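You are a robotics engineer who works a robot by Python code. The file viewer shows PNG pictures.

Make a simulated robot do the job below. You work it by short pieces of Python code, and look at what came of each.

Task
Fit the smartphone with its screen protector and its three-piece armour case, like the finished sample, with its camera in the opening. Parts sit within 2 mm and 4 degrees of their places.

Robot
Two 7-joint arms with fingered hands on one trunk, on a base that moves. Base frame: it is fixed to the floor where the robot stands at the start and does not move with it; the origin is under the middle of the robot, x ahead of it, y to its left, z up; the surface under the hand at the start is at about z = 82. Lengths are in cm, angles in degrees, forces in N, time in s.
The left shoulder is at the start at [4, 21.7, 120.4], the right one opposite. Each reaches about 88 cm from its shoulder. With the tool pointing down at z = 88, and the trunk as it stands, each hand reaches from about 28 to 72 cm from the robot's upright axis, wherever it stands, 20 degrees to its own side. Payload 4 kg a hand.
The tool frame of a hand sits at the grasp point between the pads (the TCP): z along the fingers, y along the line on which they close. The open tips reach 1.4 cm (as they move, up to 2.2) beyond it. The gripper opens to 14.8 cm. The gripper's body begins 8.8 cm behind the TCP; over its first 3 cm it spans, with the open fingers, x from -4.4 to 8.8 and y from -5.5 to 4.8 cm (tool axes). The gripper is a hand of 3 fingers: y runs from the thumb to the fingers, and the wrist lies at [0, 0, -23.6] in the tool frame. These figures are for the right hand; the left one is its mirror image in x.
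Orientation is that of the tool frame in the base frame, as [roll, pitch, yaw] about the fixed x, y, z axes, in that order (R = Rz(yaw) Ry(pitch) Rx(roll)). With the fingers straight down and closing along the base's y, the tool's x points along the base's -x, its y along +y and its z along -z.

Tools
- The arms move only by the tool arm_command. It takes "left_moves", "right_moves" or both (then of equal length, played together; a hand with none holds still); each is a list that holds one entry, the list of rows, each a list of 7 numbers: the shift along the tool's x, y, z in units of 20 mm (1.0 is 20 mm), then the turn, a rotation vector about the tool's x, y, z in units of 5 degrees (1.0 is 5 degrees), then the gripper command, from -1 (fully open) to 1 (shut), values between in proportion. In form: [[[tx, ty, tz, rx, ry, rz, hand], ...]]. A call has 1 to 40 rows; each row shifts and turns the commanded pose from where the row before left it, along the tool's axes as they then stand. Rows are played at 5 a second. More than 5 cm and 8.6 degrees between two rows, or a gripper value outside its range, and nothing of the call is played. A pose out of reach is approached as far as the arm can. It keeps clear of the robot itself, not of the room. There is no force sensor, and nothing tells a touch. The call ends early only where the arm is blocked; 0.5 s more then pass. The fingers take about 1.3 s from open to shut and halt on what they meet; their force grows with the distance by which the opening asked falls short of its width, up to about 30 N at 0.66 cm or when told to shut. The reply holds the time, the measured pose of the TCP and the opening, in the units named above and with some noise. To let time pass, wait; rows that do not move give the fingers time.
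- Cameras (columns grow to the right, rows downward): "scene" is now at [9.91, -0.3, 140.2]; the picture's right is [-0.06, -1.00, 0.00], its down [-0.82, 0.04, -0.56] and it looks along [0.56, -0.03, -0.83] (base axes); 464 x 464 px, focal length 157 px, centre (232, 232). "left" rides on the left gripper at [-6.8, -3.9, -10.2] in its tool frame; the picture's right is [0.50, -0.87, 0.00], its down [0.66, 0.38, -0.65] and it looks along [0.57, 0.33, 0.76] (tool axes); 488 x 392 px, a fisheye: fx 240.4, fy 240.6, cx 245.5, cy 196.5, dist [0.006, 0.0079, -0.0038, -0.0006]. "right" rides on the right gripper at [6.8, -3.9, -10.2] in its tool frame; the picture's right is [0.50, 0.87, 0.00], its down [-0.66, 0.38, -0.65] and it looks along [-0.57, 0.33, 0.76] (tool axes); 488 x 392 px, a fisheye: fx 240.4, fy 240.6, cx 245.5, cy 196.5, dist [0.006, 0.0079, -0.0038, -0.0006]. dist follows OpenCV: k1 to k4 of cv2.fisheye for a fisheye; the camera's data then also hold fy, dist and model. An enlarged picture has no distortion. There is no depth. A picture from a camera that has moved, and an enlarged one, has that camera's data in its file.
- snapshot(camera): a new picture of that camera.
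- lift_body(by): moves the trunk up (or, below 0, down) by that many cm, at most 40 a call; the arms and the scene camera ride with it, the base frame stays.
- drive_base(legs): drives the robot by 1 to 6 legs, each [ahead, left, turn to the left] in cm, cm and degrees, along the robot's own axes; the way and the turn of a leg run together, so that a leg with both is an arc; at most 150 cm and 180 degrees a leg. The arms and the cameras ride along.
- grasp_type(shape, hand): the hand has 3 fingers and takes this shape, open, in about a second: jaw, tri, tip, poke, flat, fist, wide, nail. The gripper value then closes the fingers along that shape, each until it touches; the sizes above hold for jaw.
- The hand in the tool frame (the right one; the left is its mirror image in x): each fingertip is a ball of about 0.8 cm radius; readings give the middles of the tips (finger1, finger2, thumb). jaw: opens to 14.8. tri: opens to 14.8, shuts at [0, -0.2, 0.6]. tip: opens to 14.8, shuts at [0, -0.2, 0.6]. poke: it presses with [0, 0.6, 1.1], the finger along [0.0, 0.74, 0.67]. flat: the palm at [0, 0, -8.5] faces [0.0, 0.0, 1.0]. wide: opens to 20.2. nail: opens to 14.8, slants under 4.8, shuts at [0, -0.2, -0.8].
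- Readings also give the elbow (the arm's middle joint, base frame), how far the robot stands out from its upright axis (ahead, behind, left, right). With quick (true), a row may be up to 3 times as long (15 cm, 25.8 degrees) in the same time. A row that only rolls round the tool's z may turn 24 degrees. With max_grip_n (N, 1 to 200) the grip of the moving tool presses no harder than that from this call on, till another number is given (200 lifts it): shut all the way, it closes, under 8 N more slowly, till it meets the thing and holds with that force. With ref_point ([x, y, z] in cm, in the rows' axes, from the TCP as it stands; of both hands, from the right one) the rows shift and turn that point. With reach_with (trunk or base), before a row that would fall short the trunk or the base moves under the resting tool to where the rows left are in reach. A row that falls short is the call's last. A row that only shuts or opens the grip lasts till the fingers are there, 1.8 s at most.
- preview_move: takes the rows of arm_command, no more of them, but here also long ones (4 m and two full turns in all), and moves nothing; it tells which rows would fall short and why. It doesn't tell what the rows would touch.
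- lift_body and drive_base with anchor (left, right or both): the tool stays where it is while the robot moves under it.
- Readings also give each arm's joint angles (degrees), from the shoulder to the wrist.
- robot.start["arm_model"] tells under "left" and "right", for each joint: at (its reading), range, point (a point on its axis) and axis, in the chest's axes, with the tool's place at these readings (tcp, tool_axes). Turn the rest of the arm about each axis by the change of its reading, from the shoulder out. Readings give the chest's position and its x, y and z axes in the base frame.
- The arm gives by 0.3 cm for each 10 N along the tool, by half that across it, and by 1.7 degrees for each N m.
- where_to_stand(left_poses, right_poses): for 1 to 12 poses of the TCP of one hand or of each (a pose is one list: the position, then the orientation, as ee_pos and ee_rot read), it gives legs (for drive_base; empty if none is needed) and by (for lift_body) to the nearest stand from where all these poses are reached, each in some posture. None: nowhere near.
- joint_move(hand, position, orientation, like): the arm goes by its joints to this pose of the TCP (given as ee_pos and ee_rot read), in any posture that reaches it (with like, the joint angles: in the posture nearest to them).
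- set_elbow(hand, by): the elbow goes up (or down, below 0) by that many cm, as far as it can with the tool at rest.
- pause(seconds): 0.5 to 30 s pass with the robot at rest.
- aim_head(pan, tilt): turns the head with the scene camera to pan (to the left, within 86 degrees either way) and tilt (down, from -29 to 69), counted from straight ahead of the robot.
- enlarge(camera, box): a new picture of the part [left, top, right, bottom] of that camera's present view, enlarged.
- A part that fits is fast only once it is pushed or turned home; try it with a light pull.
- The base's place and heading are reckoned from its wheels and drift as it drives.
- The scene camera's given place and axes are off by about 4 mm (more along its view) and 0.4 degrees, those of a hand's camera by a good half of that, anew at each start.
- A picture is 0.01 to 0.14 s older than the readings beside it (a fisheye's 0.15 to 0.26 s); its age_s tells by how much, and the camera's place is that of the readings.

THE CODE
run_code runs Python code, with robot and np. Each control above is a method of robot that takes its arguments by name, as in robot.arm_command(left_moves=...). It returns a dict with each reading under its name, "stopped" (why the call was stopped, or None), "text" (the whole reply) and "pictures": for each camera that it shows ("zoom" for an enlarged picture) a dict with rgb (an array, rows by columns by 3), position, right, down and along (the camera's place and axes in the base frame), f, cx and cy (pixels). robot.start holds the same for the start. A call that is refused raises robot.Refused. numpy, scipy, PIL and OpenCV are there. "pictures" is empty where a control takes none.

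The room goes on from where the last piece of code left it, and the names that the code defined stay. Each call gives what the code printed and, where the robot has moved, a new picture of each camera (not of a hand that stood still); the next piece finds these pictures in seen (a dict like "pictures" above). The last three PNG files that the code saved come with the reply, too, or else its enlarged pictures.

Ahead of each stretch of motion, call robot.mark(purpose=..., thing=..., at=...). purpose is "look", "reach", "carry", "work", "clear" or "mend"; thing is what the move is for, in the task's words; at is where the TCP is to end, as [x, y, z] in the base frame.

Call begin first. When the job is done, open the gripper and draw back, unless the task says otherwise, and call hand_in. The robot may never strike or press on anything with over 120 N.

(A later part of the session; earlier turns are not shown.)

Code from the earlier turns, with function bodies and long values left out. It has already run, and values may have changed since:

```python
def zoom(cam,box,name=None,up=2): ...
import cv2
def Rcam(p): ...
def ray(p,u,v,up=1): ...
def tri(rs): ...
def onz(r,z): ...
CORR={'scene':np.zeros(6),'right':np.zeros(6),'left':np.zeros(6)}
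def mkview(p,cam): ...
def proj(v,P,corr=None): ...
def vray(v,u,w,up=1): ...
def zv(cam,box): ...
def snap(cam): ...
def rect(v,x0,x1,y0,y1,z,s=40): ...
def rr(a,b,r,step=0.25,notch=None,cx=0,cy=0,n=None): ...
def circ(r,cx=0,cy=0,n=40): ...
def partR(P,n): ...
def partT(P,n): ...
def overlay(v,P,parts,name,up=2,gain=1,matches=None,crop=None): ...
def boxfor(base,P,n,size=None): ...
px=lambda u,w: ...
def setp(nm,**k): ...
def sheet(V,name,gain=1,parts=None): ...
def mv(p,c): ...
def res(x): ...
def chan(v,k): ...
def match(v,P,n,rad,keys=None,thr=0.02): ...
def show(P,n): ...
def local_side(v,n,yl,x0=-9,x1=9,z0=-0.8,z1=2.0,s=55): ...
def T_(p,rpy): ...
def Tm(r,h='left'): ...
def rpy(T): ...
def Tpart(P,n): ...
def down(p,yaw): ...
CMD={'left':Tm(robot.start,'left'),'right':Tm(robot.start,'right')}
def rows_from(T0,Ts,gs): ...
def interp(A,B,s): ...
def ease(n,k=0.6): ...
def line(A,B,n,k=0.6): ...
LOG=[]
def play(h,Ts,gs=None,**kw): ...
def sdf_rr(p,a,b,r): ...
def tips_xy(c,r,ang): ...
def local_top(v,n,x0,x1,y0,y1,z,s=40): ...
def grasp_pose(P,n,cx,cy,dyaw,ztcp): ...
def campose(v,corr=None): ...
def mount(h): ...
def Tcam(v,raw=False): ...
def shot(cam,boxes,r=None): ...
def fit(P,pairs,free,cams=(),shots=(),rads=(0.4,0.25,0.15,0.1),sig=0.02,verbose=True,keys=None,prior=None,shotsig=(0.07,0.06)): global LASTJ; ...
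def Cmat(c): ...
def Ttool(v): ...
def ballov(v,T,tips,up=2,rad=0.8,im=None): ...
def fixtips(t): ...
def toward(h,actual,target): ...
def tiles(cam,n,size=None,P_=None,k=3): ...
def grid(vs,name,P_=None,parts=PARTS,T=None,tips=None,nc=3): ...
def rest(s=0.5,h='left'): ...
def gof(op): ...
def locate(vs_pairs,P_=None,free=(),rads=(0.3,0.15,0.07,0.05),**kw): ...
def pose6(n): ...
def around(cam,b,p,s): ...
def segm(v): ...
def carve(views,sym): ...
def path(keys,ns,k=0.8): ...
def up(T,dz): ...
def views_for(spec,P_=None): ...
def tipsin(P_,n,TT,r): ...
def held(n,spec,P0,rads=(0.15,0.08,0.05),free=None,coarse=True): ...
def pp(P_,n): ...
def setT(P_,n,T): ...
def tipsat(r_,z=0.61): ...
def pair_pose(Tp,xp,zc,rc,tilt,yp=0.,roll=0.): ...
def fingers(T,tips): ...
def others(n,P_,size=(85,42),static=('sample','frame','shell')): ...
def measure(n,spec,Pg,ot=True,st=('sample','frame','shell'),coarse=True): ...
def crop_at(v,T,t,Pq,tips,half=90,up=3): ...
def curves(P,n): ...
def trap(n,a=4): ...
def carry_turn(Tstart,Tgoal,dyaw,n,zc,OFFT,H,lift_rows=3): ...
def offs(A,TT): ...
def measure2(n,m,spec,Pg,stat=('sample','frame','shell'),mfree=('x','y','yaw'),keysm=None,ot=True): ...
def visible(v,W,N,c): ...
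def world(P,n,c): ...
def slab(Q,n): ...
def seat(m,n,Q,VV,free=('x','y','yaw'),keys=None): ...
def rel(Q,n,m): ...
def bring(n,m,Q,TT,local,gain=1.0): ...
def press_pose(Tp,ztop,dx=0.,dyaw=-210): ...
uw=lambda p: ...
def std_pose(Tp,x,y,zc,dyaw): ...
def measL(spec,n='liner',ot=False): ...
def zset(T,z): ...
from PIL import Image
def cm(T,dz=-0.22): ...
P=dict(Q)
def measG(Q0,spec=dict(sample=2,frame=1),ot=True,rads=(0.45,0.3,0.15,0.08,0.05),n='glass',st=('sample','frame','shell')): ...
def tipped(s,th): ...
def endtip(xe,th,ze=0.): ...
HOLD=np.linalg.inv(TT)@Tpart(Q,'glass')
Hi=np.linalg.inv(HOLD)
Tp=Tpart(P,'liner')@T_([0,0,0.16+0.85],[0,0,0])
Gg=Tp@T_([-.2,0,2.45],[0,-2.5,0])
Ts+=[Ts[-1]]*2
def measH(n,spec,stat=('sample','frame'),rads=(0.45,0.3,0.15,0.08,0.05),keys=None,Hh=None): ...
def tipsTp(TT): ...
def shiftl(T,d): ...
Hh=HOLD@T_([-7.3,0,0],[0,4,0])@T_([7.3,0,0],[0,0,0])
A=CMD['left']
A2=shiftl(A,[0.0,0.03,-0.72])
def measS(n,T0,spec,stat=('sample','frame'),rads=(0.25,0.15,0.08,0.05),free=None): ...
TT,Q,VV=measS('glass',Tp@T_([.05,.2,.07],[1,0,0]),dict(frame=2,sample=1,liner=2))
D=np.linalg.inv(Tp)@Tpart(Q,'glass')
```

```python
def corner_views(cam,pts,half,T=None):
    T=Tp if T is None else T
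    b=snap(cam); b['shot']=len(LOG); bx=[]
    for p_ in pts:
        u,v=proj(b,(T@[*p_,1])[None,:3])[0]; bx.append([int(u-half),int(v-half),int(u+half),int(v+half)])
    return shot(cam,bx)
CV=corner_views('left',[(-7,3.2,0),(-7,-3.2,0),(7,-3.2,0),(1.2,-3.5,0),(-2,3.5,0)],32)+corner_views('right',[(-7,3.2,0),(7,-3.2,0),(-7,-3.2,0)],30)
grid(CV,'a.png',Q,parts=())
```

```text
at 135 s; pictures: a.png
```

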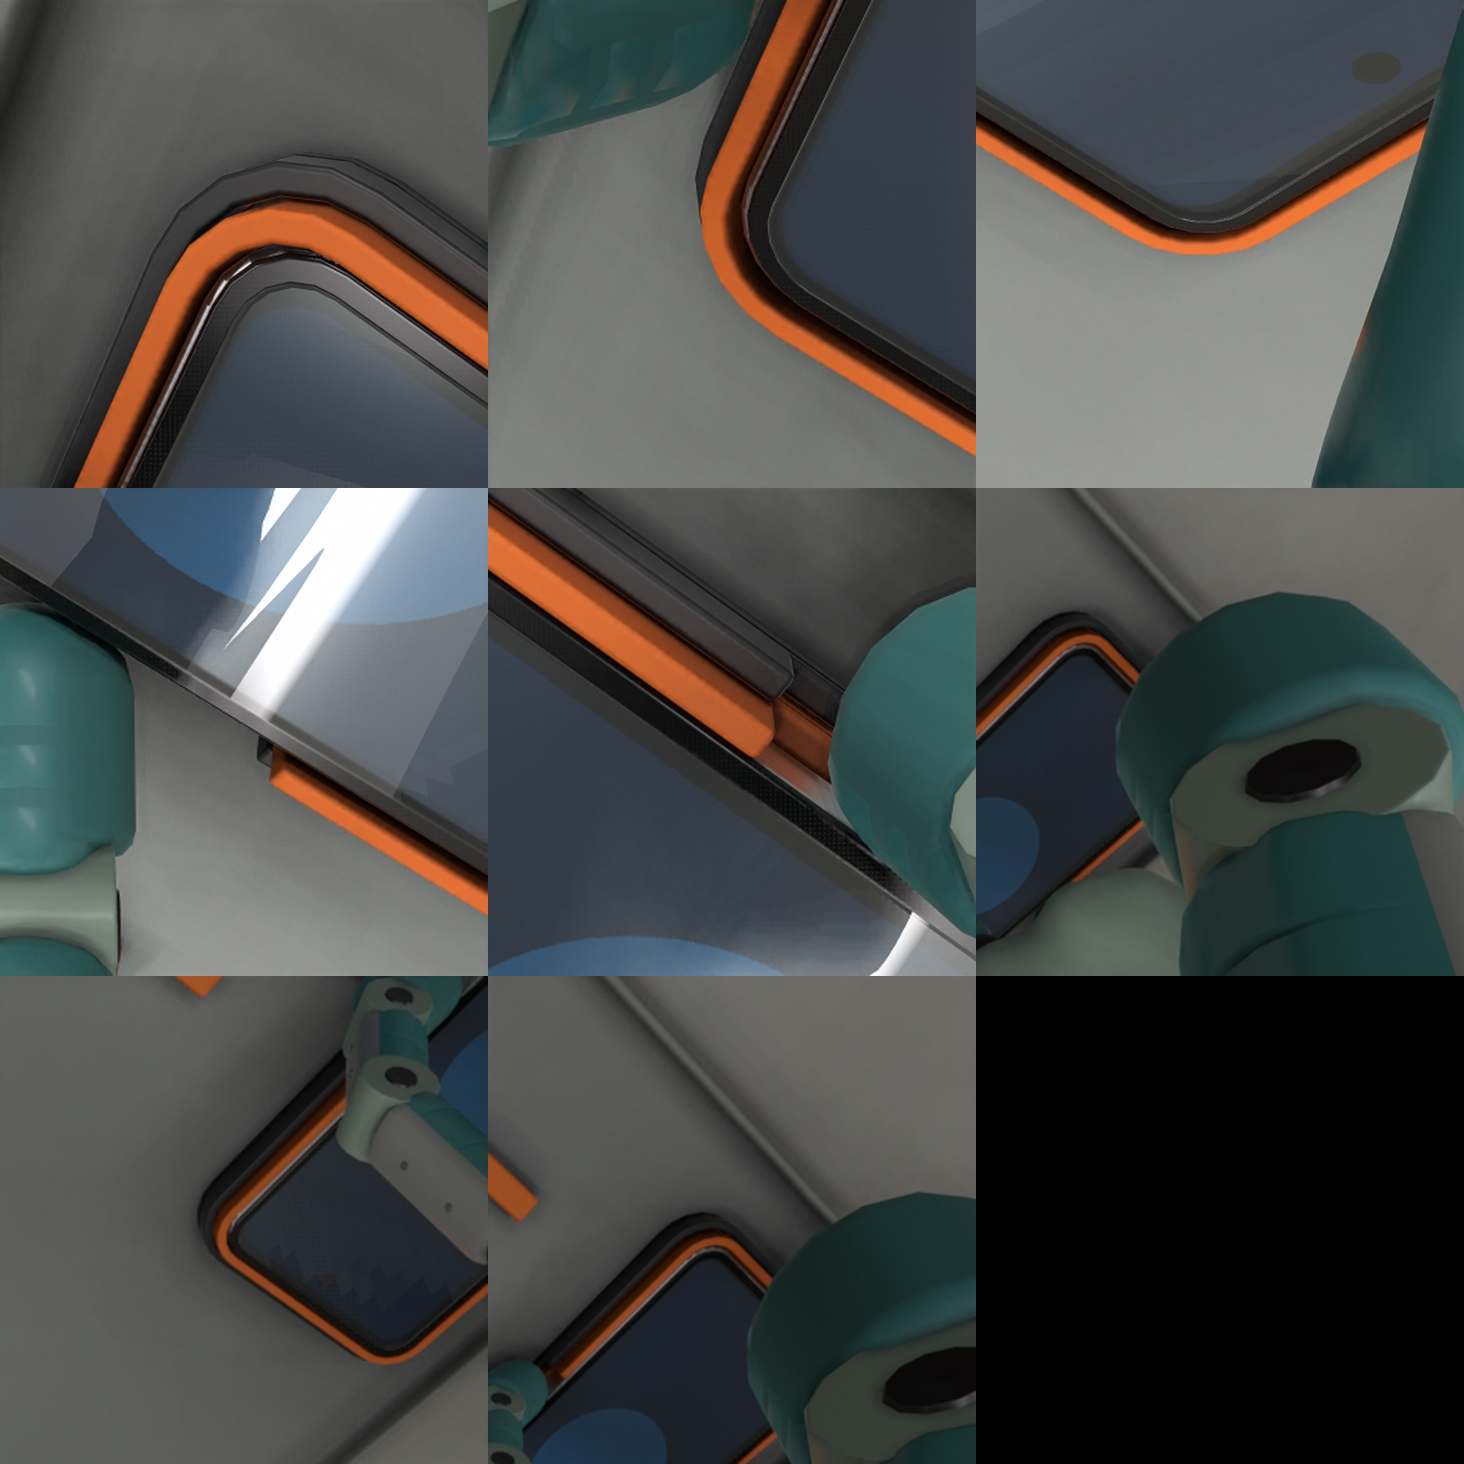

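```python
b=snap('right'); b['shot']=len(LOG)
vs=shot('right',[[50,80,150,180],[340,80,440,180],[195,240,295,340]])
b=snap('scene'); vs+=shot('scene',[[228,120,308,200]])
grid(vs,'a.png',P,parts=())
```

```text
at 135 s; pictures: a.png
```

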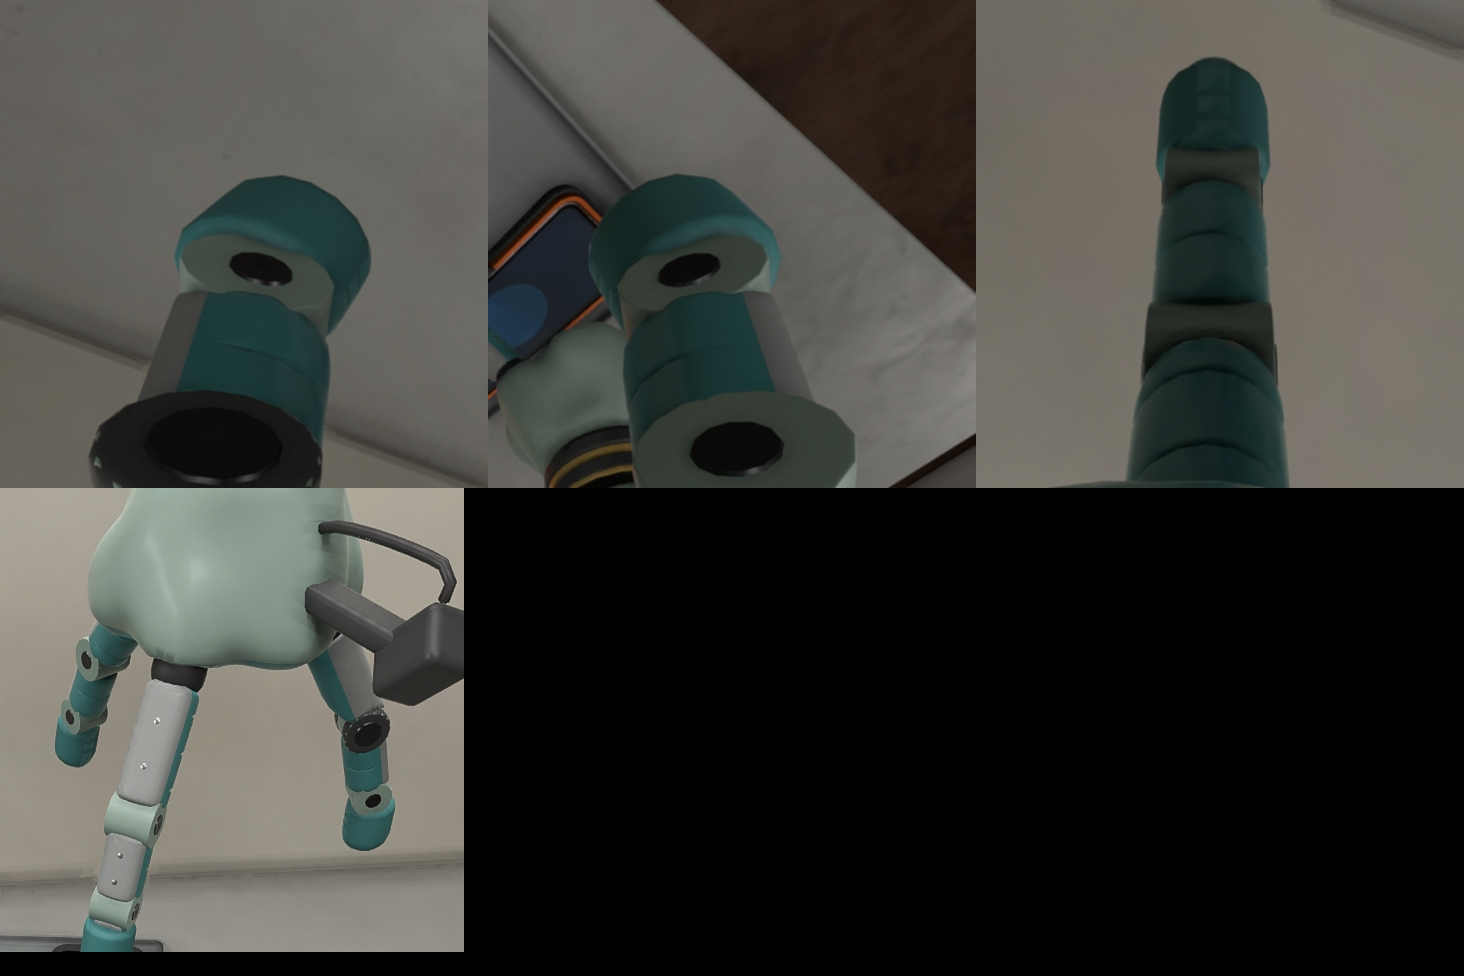

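```python
def pinrz(cam,uv,ang,off):
    b=snap(cam); M=mount(cam)@Cmat(CORR[cam])
    x=(uv[0]-b['cx'])/b['f']; y=(uv[1]-b['cy'])/b['fy']; q=cv2.fisheye.undistortPoints(np.array([[[x,y]]],float),np.eye(3),np.array(b['dist'],float))[0,0]
    d=M[:3,:3]@[q[0],q[1],1]; o=M[:3,3]; er=np.array([np.cos(np.radians(ang)),np.sin(np.radians(ang)),0]); n=np.cross([0,0,1],er); n*=np.sign(n@o)
    t=(off-n@o)/(n@d); p=o+t*d; return p@er,p[2]
dat=[('right',8.22,(50+260/4.88,80+270/4.88),-90),('right',8.22,(340+(688-488)/4.88,80+270/4.88),30),
     ('left',5.22,(124,132),150),('left',5.22,(351,142),-90),('left',3.9,(143,139),150),('left',3.9,(331,149),-90),('left',2.8,(167,146),150),('left',3.0,(311,157),-90)]
for off in (0.85,0.95):
  for cam,rt,uv,ang in dat:
    r_,z_=pinrz(cam,uv,ang,off); print(off,cam,rt,'pin',round(r_,2),round(z_,2),'len',round(np.hypot(r_-rt,.6-z_),2),'alpha',round(np.degrees(np.arctan2(r_-rt,.6-z_)),1))
```

```text
0.85 right 8.22 pin 7.06 -2.16 len 2.99 alpha -22.8
0.85 right 8.22 pin 6.98 -2.11 len 2.98 alpha -24.6
0.85 left 5.22 pin 6.44 -1.29 len 2.25 alpha 32.9
0.85 left 5.22 pin 5.68 -1.56 len 2.21 alpha 12.0
0.85 left 3.9 pin 5.53 -1.19 len 2.42 alpha 42.3
0.85 left 3.9 pin 4.77 -1.44 len 2.22 alpha 23.0
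0.85 left 2.8 pin 4.43 -0.92 len 2.23 alpha 46.9
0.85 left 3.0 pin 3.83 -1.38 len 2.15 alpha 22.7
0.95 right 8.22 pin 7.01 -2.29 len 3.13 alpha -22.7
0.95 right 8.22 pin 6.93 -2.24 len 3.12 alpha -24.4
0.95 left 5.22 pin 6.4 -1.43 len 2.35 alpha 30.1
0.95 left 5.22 pin 5.65 -1.7 len 2.34 alpha 10.6
0.95 left 3.9 pin 5.5 -1.34 len 2.51 alpha 39.6
0.95 left 3.9 pin 4.75 -1.58 len 2.35 alpha 21.3
0.95 left 2.8 pin 4.42 -1.08 len 2.33 alpha 44.0
0.95 left 3.0 pin 3.83 -1.53 len 2.29 alpha 21.3
at 135 s; pictures: none, as the robot has not moved
```

```python
for cam,rt,uv,ang in [('right',8.22,(91.2,126.4),-90),('right',8.22,(392,126),30)]:
    r_,z_=pinrz(cam,uv,ang,.85); print(cam,rt,'pin',round(r_,2),round(z_,2),'len',round(np.hypot(r_-rt,.6-z_),2),'alpha',round(np.degrees(np.arctan2(r_-rt,.6-z_)),1))
r=LOG[-1][3]
vs=shot('left',[[100,85,200,185],[290,85,390,185],[195,200,295,300]])
b=snap('scene'); 
for t in r['left_fingertips']:
    u,v=proj(b,(TT@[*t,1])[None,:3])[0]; vs+=shot('scene',[[u-10,v-14,u+10,v+6]])
grid(vs,'a.png',P,parts=(),T=TT,tips=r['left_fingertips']); print(r['left_fingertips'])
```

```text
right 8.22 pin 7.82 -1.93 len 2.56 alpha -9.1
right 8.22 pin 7.69 -1.81 len 2.47 alpha -12.3
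[[-4.47, 2.5, 0.56], [4.36, 2.48, 0.59], [0.05, -5.14, 0.62]]
at 135 s; pictures: a.png
```

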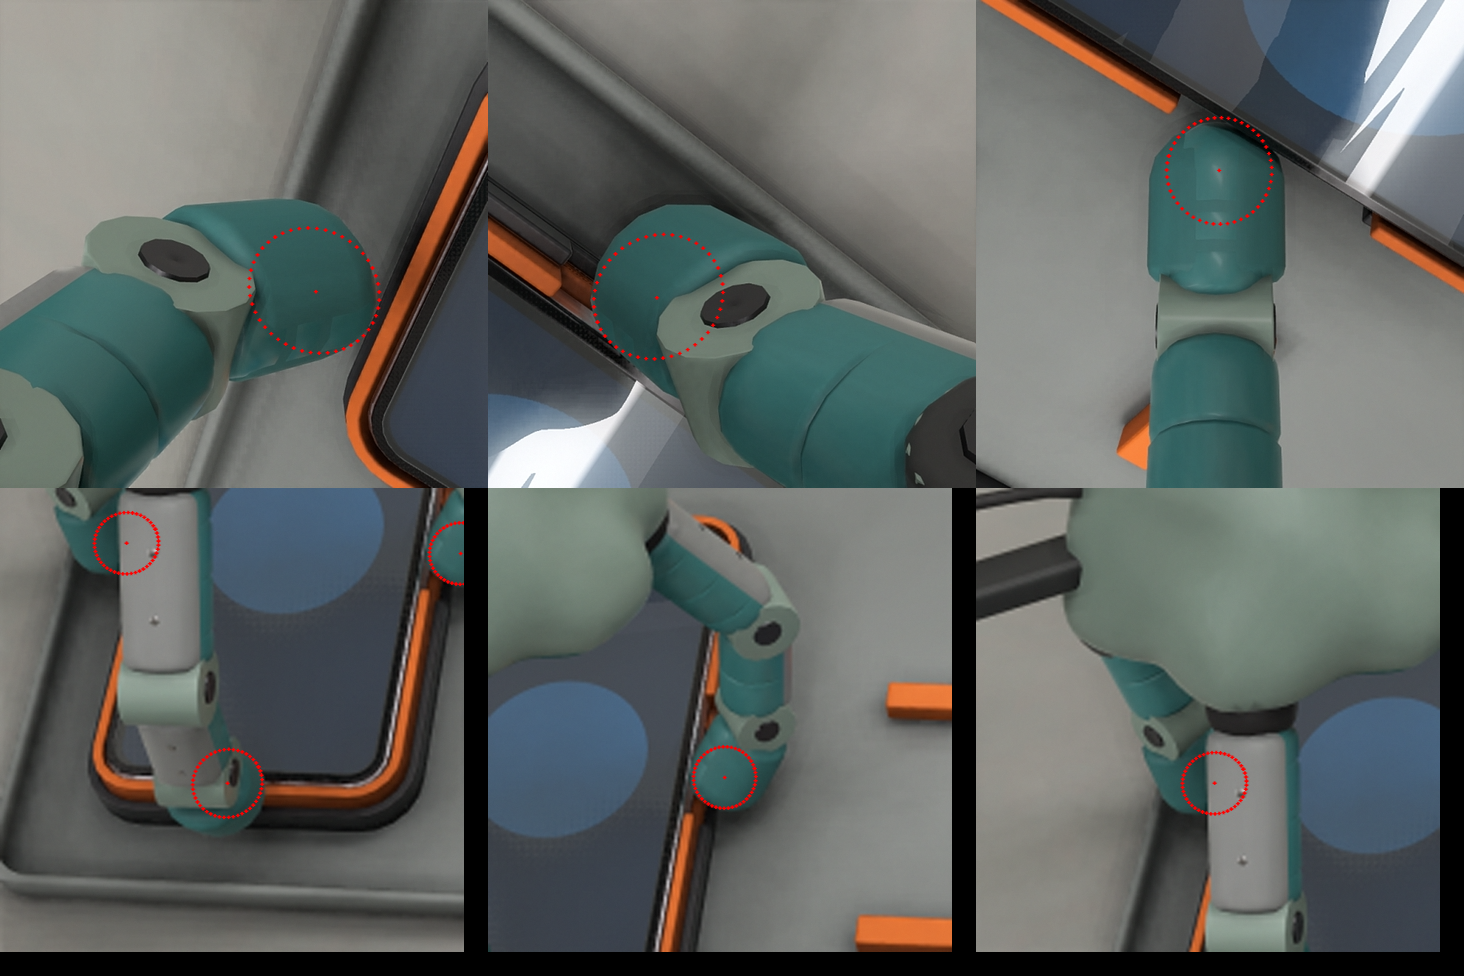

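```python
Tl=Tpart(P,'liner'); PP=press_pose(Tl,1.01+.055-.04,0.,-30)
robot.mark(purpose='work',thing='screen protector',at=[float(x) for x in PP[:3,3]])
A=CMD['left']; Hh=cm(up(PP,0.75)); Pd=cm(up(PP,-1.05)); Hh[1,3]+=.05; Pd[1,3]+=.05
Ts=[up(A,.55),up(interp(A,zset(Hh,A[2,3]),.1),1.25),zset(interp(A,Hh,.45),Hh[2,3]+.3),zset(interp(A,Hh,.8),Hh[2,3]+.1),Hh,up(Hh,-.35),up(Hh,-.9),up(Hh,-1.45),Pd,Pd,Pd]
gs=[gof(8.6)]*2+[gof(7.2),gof(5.6)]+[gof(4.4)]*7
r=play('left',Ts,gs,max_grip_n=10)
V,pr=views_for(dict(frame=2,sample=1,liner=2)); locate(pr,rads=(0.35,0.2,0.1,0.06),shotsig=(0.1,0.3),verbose=True); TT=Ttool(V[0]); print(tipsTp(TT))
CV=corner_views('left',[(-7,3.2,0),(-7,-3.2,0),(7,-3.2,0),(1.2,-3.5,0),(-1.5,3.5,0)],32)+corner_views('right',[(0,0,0)],45)
grid(CV,'a.png',Q,parts=())
```

```text
stopped None t 138.0 | cmd [44.958 14.003 84.009] [180.      0.    -35.356] | got [44.92, 13.82, 85.03] [-179.6, -0.7, -35.2] open 4.22 [[-2.07, 1.12, 0.27], [2.11, 1.23, 0.41], [0.03, -2.45, 0.36]]
n 479 median |e| mm 0.101 rms 0.362
[[-1.913  0.18   0.768]
 [ 1.661 -1.993  0.683]
 [ 1.684  2.234  0.733]]
at 138 s; pictures: scene, left, a.png
```

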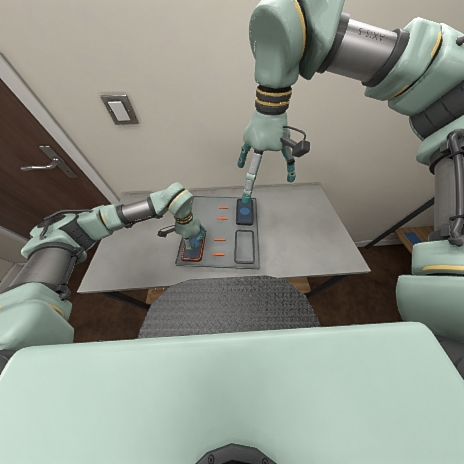

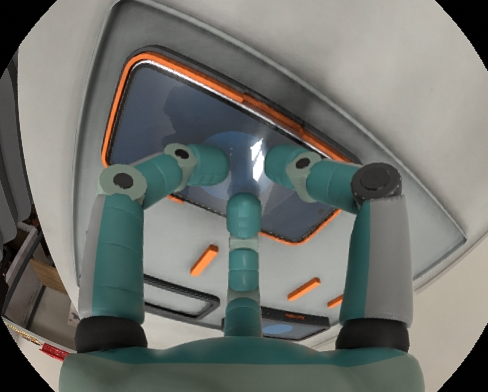

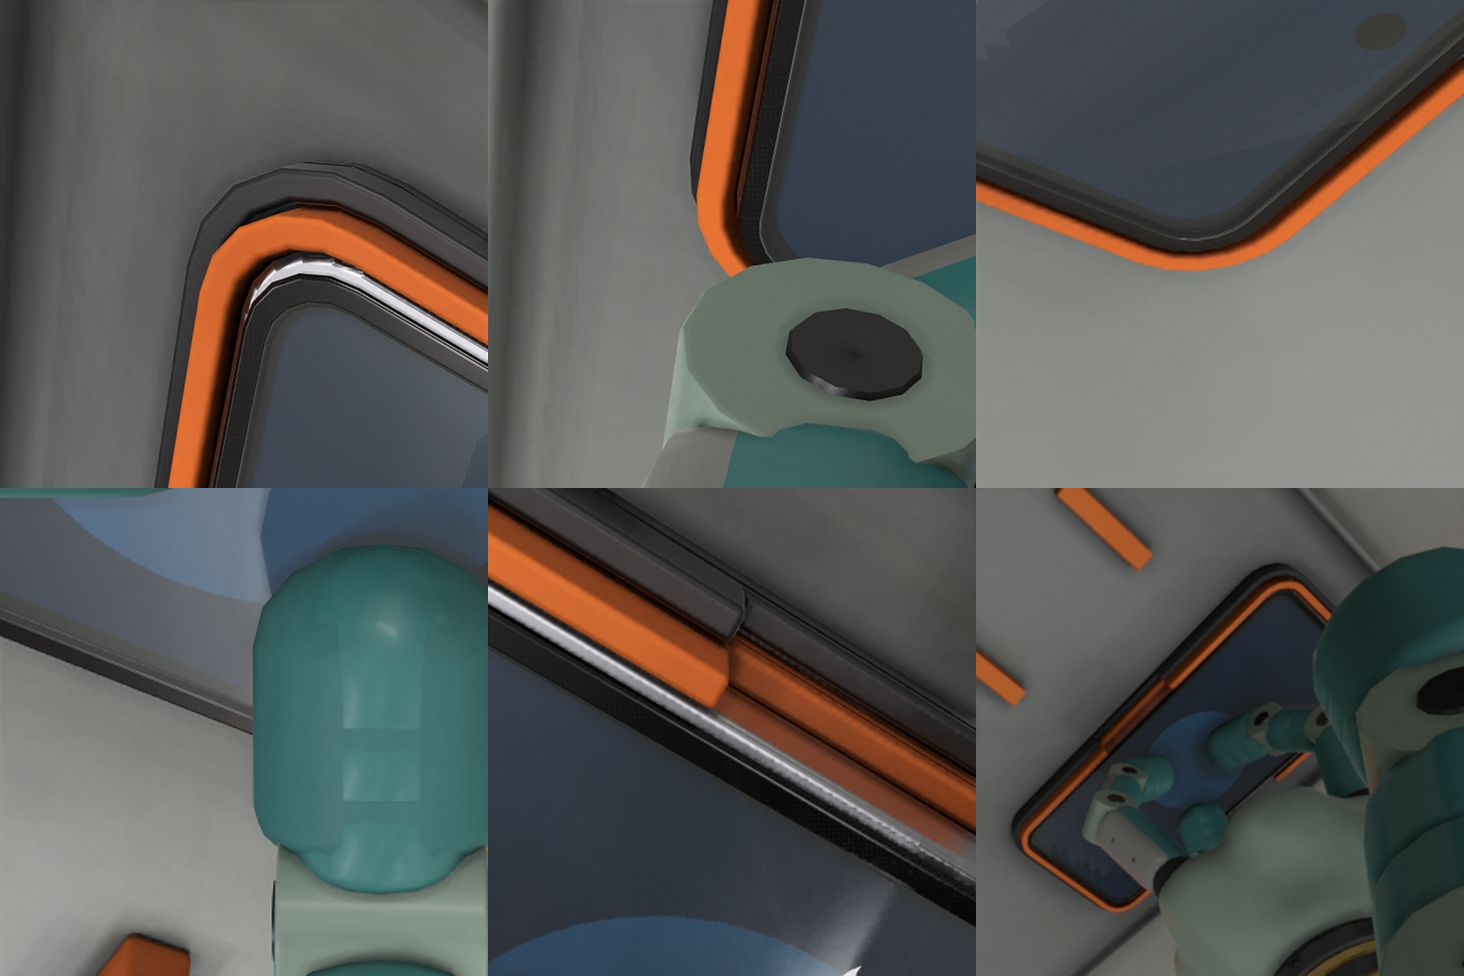

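```python
V,pr=views_for(dict(frame=2,sample=2)); locate(pr,rads=(0.35,0.2,0.1,0.06),shotsig=(0.1,0.3),verbose=True); TT=Ttool(V[0])
V2,pr2=views_for(dict(liner=3)); ot=others('liner',P,static=('sample','frame')); VV=V2+[o[0] for o in ot]
Q=dict(P)
Q=fit(Q,[(v,'liner') for v in VV],['liner.x','liner.y','liner.yaw','liner.z'],rads=(0.3,0.15,0.08,0.05),keys={'liner':('to','tof')}); pp(Q,'liner')
for v in VV: v['slabs']={'shell':[slab(Q,'liner')]}
Q=fit(Q,[(v,'shell') for v in VV],['shell.x','shell.y','shell.yaw'],rads=(0.3,0.15,0.08,0.05),keys={'shell':('tof','bo')}); pp(Q,'shell')
print('tool',TT[:3,3]); grid(VV,'a.png',Q,parts=('liner','shell'))
```

```text
n 556 median |e| mm 0.113 rms 0.179
n 222 median |e| mm 0.083 rms 0.171
liner [44.903 14.051 82.829  0.     0.    -5.527]
n 292 median |e| mm 0.104 rms 0.177
shell [44.889 14.052 82.591  0.     0.    -5.262]
tool [45.344 14.062 84.914]
at 138 s; pictures: a.png
```

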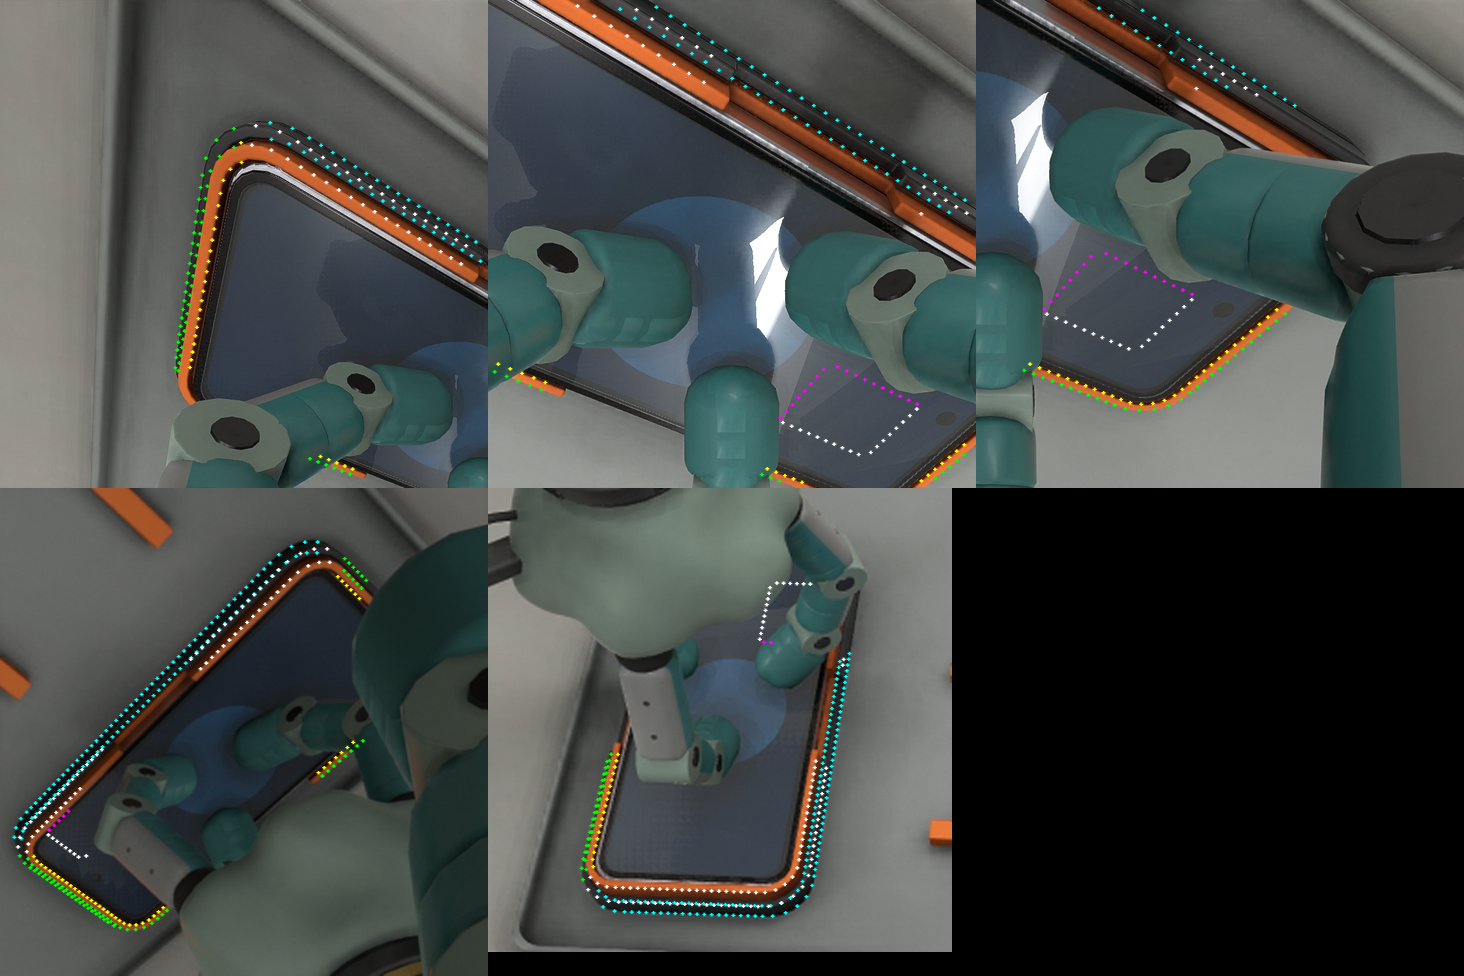

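```python
P=dict(Q); Tl=Tpart(P,'liner'); Tp=Tl@T_([0,0,1.0],[0,0,0])
def strip(cam,p0,axis,z=.055,half=24,W=(2.9,4.4),L=0.6,s=320):
    p0=np.array(p0,float); v=corner_views(cam,[p0],half)[0]; sg=np.sign(p0[axis]); off=0 if axis==1 else 3.8
    a=np.arange(W[0],W[1],1/s)+off; t=np.arange(-L/2,L/2,1/s); A_,T2=np.meshgrid(a,t)
    Pn=np.zeros(A_.shape+(3,)); Pn[...,axis]=sg*A_; Pn[...,1-axis]=p0[1-axis]+T2; Pn[...,2]=z
    uv=proj(v,Pn@Tp[:3,:3].T+Tp[:3,3]).astype(np.float32); im=cv2.remap(v['rgb'],uv[...,0],uv[...,1],cv2.INTER_CUBIC)
    im=(255*(im/255.)**.6).astype(np.uint8)
    for k in np.arange(3.0,4.35,.1):
        x=int((k-W[0])*s); cv2.line(im,(x,0),(x,22 if round(k*10)%5==0 else 10),(0,255,0),1)
        if round(k*10)%5==0: cv2.putText(im,'%.1f'%(k+off),(x-12,36),0,.45,(0,255,0),1)
    cv2.putText(im,f'{cam} {p0[:2]}',(4,im.shape[0]-6),0,.5,(255,255,0),1); return im
def strips(spec,name):
    ims=[strip(*s_) for s_ in spec]
    while len(ims)%3: ims.append(ims[0]*0)
    Image.fromarray(np.vstack([np.hstack(ims[i:i+3]) for i in range(0,len(ims),3)])).save(name)
strips([('left',(-5.5,3.5,0),1),('left',(-3,3.5,0),1),('left',(0,3.5,0),1),
        ('left',(-7.3,2,0),0),('left',(-7.3,-1,0),0),('left',(7.3,-1.5,0),0),
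        ('left',(5,-3.5,0),1),('left',(-2.5,-3.5,0),1),('left',(-1,-3.5,0),1),
        ('right',(-5,-3.5,0),1),('right',(5,-3.5,0),1),('right',(7.3,0,0),0),
        ('scene',(-5,3.5,0),1),('scene',(-5,-3.5,0),1),('scene',(-7.3,0,0),0)],'a.png')
```

```text
at 138 s; pictures: a.png
```

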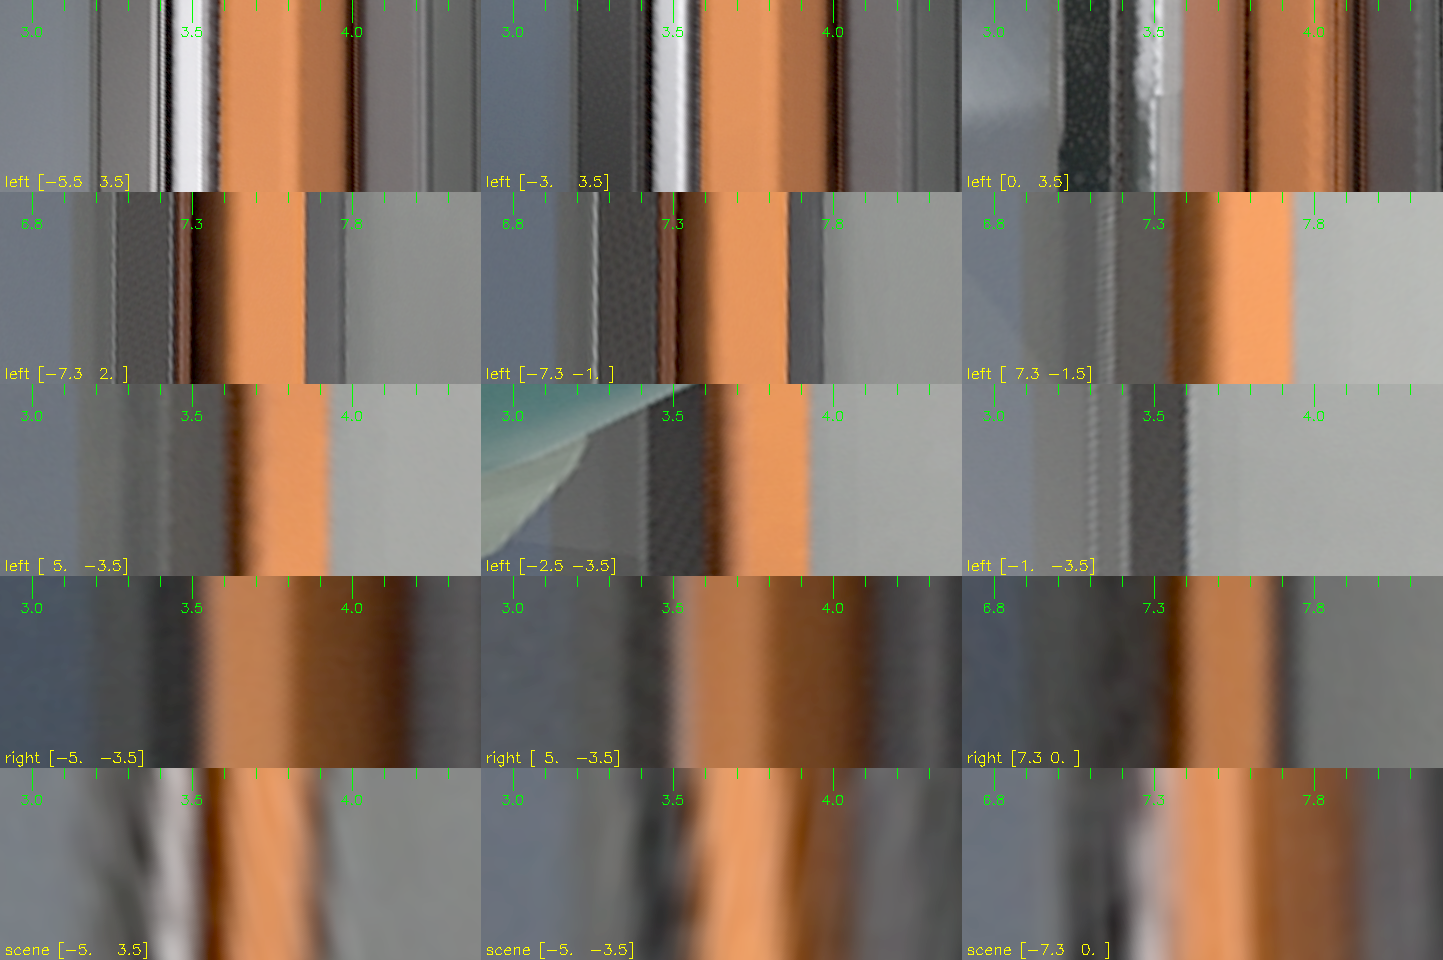

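```python
A=CMD['left']; A2=up(A,3.2)
robot.mark(purpose='clear',thing='screen protector',at=[float(x) for x in A2[:3,3]])
r=play('left',line(A,A2,5)+[A2,A2])
V,pr=views_for(dict(frame=2,sample=2,liner=3)); locate(pr,rads=(0.35,0.2,0.1,0.06),shotsig=(0.1,0.3),verbose=True,keys={'liner':('to','tof')}); TT=Ttool(V[0]); print(tipsTp(TT))
ot=others('liner',P,static=('sample','frame'))
strips([('left',(-5.5,3.5,0),1),('left',(-3,3.5,0),1),('left',(0,3.5,0),1),
        ('left',(-7.3,2,0),0),('left',(-7.3,-1,0),0),('left',(7.3,-1.5,0),0),
        ('left',(5,-3.5,0),1),('left',(-5,-3.5,0),1),('left',(-1,-3.5,0),1),
        ('right',(-5,-3.5,0),1),('right',(5,-3.5,0),1),('right',(7.3,0,0),0),
        ('scene',(-5,3.5,0),1),('scene',(-5,-3.5,0),1),('scene',(-7.3,0,0),0)],'a.png')
```

```text
stopped None t 139.6 | cmd [44.958 14.003 87.209] [180.      0.    -35.356] | got [44.79, 13.93, 87.29] [179.9, -0.3, -35.2] open 4.48 [[-2.58, 1.46, 0.62], [2.62, 1.48, 0.53], [-0.02, -2.99, 0.61]]
n 715 median |e| mm 0.126 rms 0.15
[[-2.873 -0.079  2.844]
 [ 1.634 -2.672  2.963]
 [ 1.555  2.519  2.852]]
at 140 s; pictures: scene, left, a.png
```

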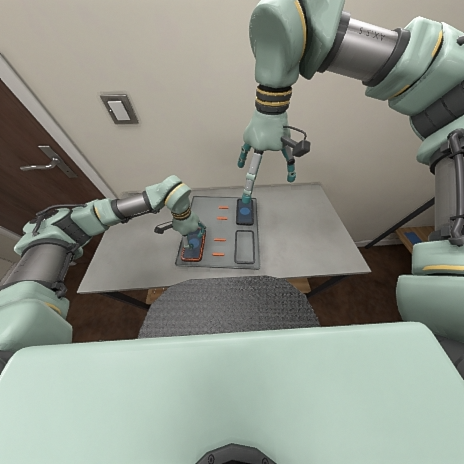

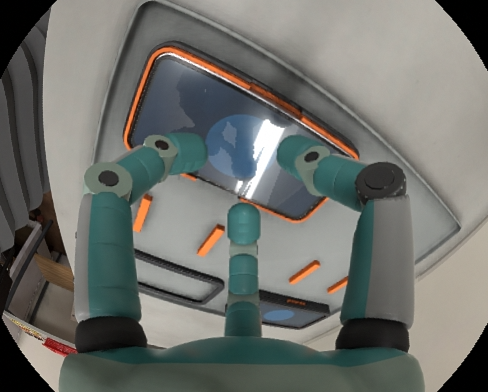

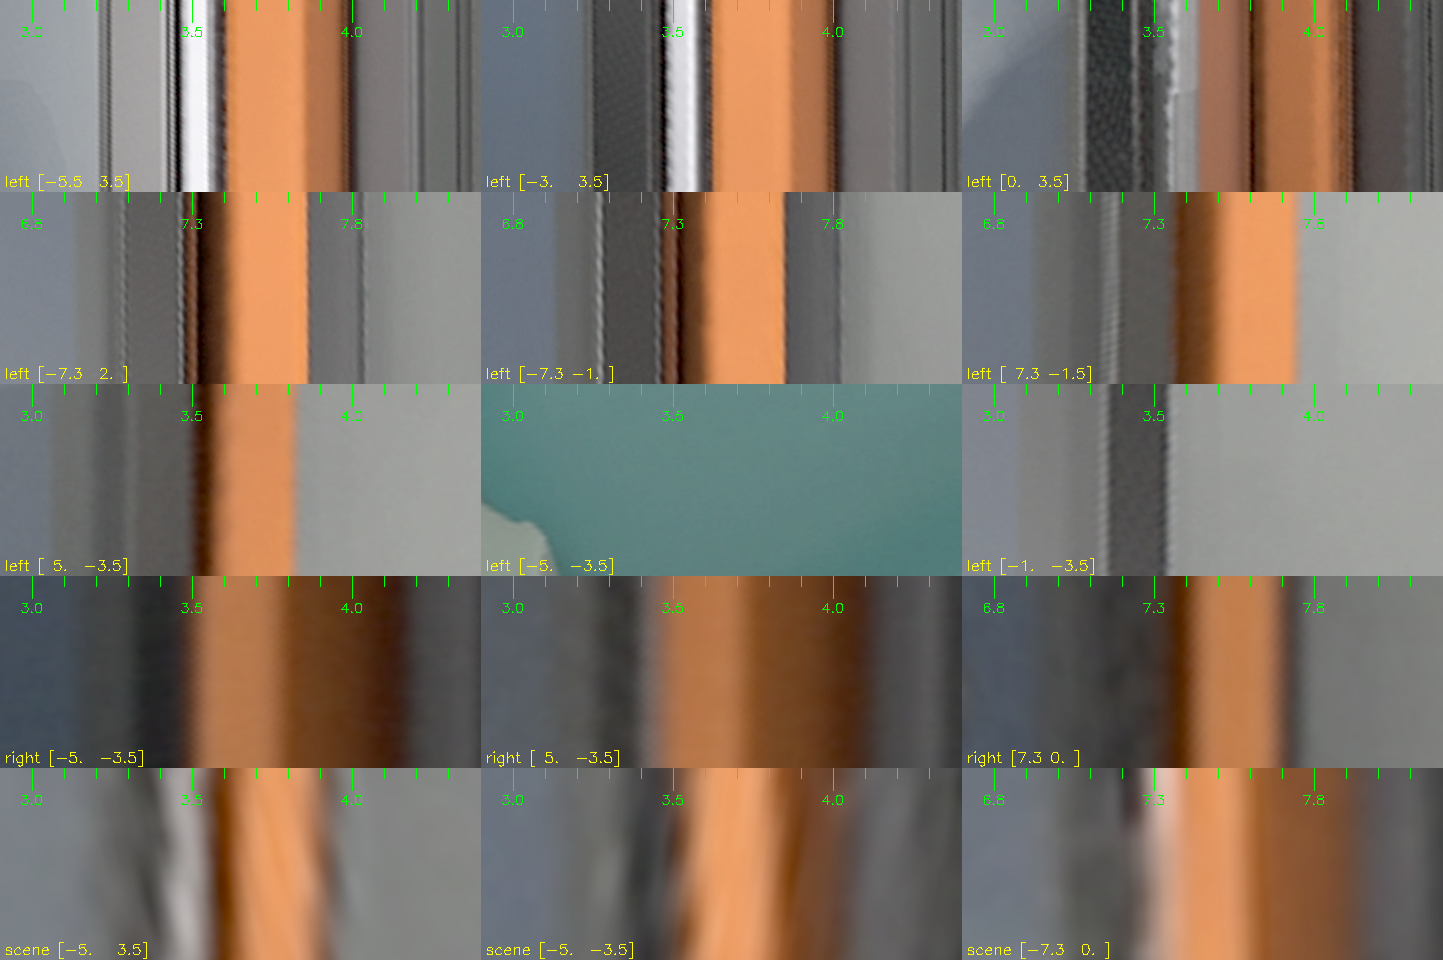

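```python
A=CMD['left']; A1=zset(A,84.86); A2=shiftl(A1,[-.05,0.32,0])
robot.mark(purpose='work',thing='screen protector',at=[float(x) for x in up(A2,.3)[:3,3]])
r=play('left',line(A,A1,4)+[interp(A1,A2,.5),A2,A2,A2])
def chk(name='a.png'):
    global TT
    V,pr=views_for(dict(frame=2,sample=2,liner=3)); locate(pr,rads=(0.35,0.2,0.1,0.06),shotsig=(0.1,0.3),verbose=True,keys={'liner':('to','tof')}); TT=Ttool(V[0]); print(tipsTp(TT))
    strips([('left',(-5.5,3.5,0),1),('left',(-3,3.5,0),1),('left',(0,3.5,0),1),
        ('left',(-7.3,2,0),0),('left',(-7.3,-1,0),0),('left',(7.3,-1.5,0),0),
        ('left',(5,-3.5,0),1),('left',(-2.3,-3.5,0),1),('left',(-1,-3.5,0),1)],name)
chk()
```

```text
stopped None t 141.5 | cmd [44.939 14.327 84.86 ] [180.      0.    -35.356] | got [44.93, 14.09, 85.2] [179.7, -0.4, -35.2] open 4.48 [[-2.48, 1.64, 0.61], [2.62, 1.48, 0.53], [-0.02, -2.99, 0.61]]
n 751 median |e| mm 0.107 rms 0.176
[[-2.83  -0.159  0.895]
 [ 1.678 -2.547  1.005]
 [ 1.601  2.643  0.881]]
at 142 s; pictures: scene, left, a.png
```

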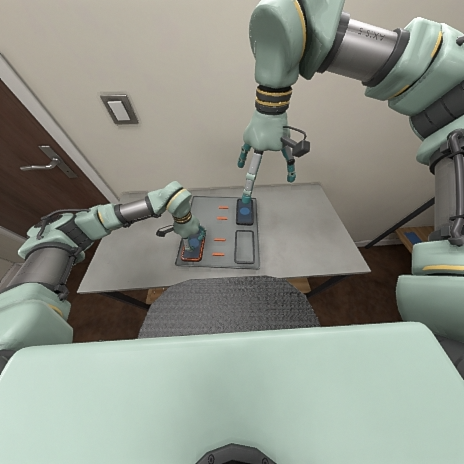

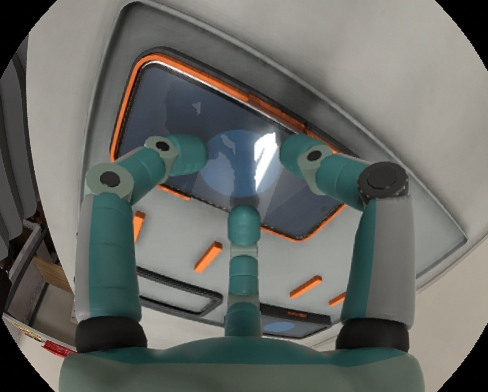

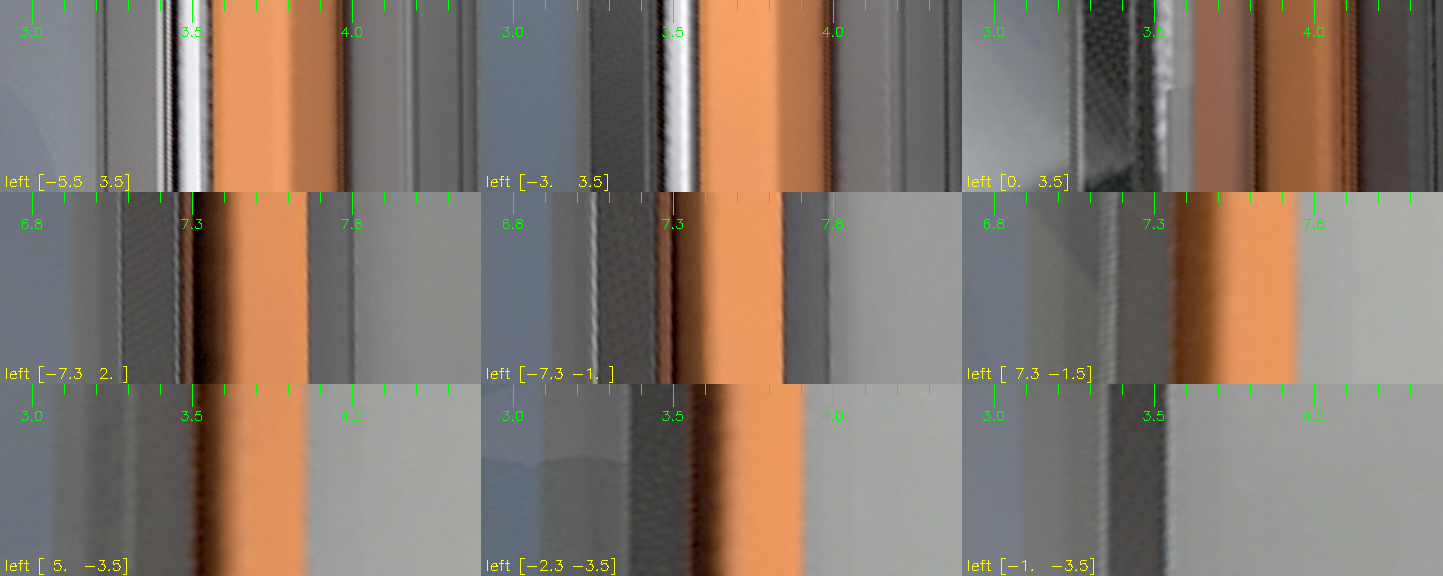

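```python
A=CMD['left']; A2=shiftl(A,[0,0.3,-0.12])
r=play('left',[shiftl(A,[0,.1,-.12]),A2,A2,A2,A2])
chk()
```

```text
stopped None t 142.7 | cmd [44.968 14.625 84.74 ] [180.      0.    -35.356] | got [44.9, 14.51, 85.13] [179.9, -0.3, -35.3] open 4.58 [[-2.56, 1.53, 0.49], [2.59, 1.51, 0.51], [-0.02, -2.99, 0.61]]
n 704 median |e| mm 0.107 rms 0.169
[[-2.818  0.233  1.022]
 [ 1.663 -2.306  1.034]
 [ 1.631  2.894  0.886]]
at 143 s; pictures: scene, a.png
```

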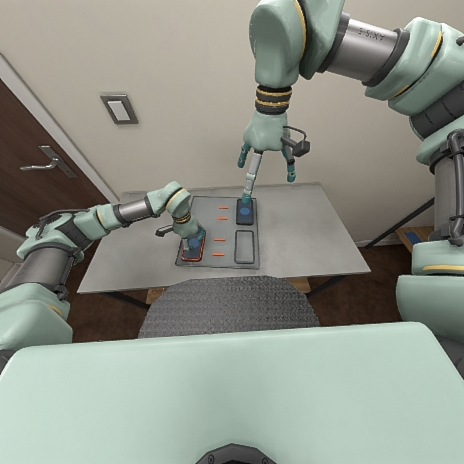

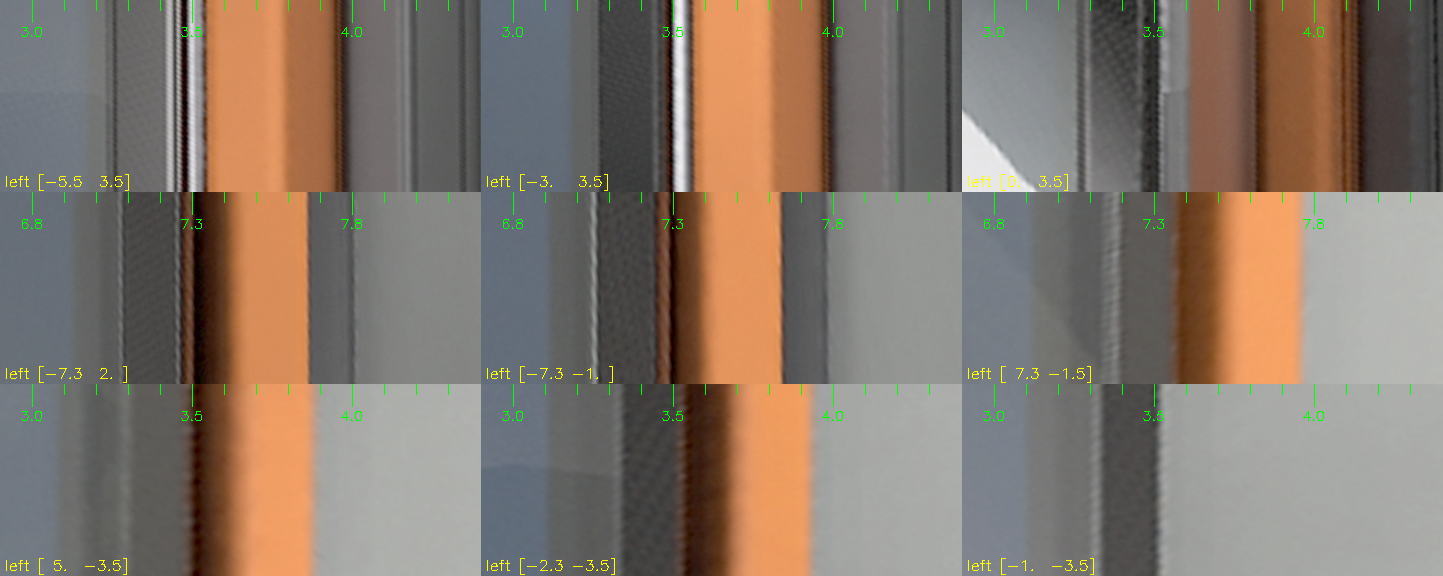

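```python
b=snap('right'); b['shot']=len(LOG)
st=[(shot('right',[boxfor(b,P,m,size=None)])[0],m) for m in ('sample','frame')]; locate(st,P,rads=(0.25,0.12,0.07),shotsig=(0.1,0.15))
v=shot('right',[boxfor(b,P,'frame',size=170)])[0]
b=snap('scene'); b['shot']=len(LOG)
st=[(shot('scene',[boxfor(b,P,m,size=None)])[0],m) for m in ('sample','frame')]; locate(st,P,rads=(0.25,0.12,0.07),shotsig=(0.1,0.15))
v2=shot('scene',[boxfor(b,P,'frame',size=64)])[0]
Image.fromarray(np.hstack([local_top(v,'frame',-12,10,-9,10,0.0,s=36),local_top(v2,'frame',-12,10,-9,10,0.0,s=36)])).save('a.png')
print(LOG[-1][3]['text'])
```

```text
n 596 median |e| mm 0.107 rms 0.275
n 651 median |e| mm 0.161 rms 0.308
clock: 142.7
left_ee_pos: [44.9, 14.51, 85.13]
left_ee_rot: [179.9, -0.3, -35.3]
left_opening: 4.58
left_shape: jaw
left_fingertips: [[-2.56, 1.53, 0.49], [2.59, 1.51, 0.51], [-0.02, -2.99, 0.61]]
left_joint angles: [66.4, 34.9, -79.4, 109.4, -146.9, 113.6, 89.4]
left_elbow: [33.28, 40.04, 108.35]
right_ee_pos: [44.38, -9.14, 114.92]
right_ee_rot: [180.0, -0.1, 179.8]
right_opening: 14.79
right_shape: jaw
right_fingertips: [[7.12, 4.1, 0.66], [-7.12, 4.1, 0.6], [-0.04, -8.22, 0.6]]
right_joint angles: [110.9, 26.6, -84.8, 102.4, -111.6, 124.0, 125.4]
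right_elbow: [35.77, -35.41, 133.1]
left joints allow a turn about the tool's z of: [290.0, -90.0]
trunk travel left (down, up): [-37.5, 13.1]
robot x, y, heading: [0.39, -0.19, -0.1]
stands out: [52.6, 27.6, 46.9, 41.5]
chest position: [0.56, -0.03, 120.53]
chest axes: [[1.0, 0.0, -0.0041], [0.0, 1.0, 0.0002], [0.0041, -0.0002, 1.0]]
head pan, tilt: [-3.2, 55.3]
at 143 s; pictures: a.png
```

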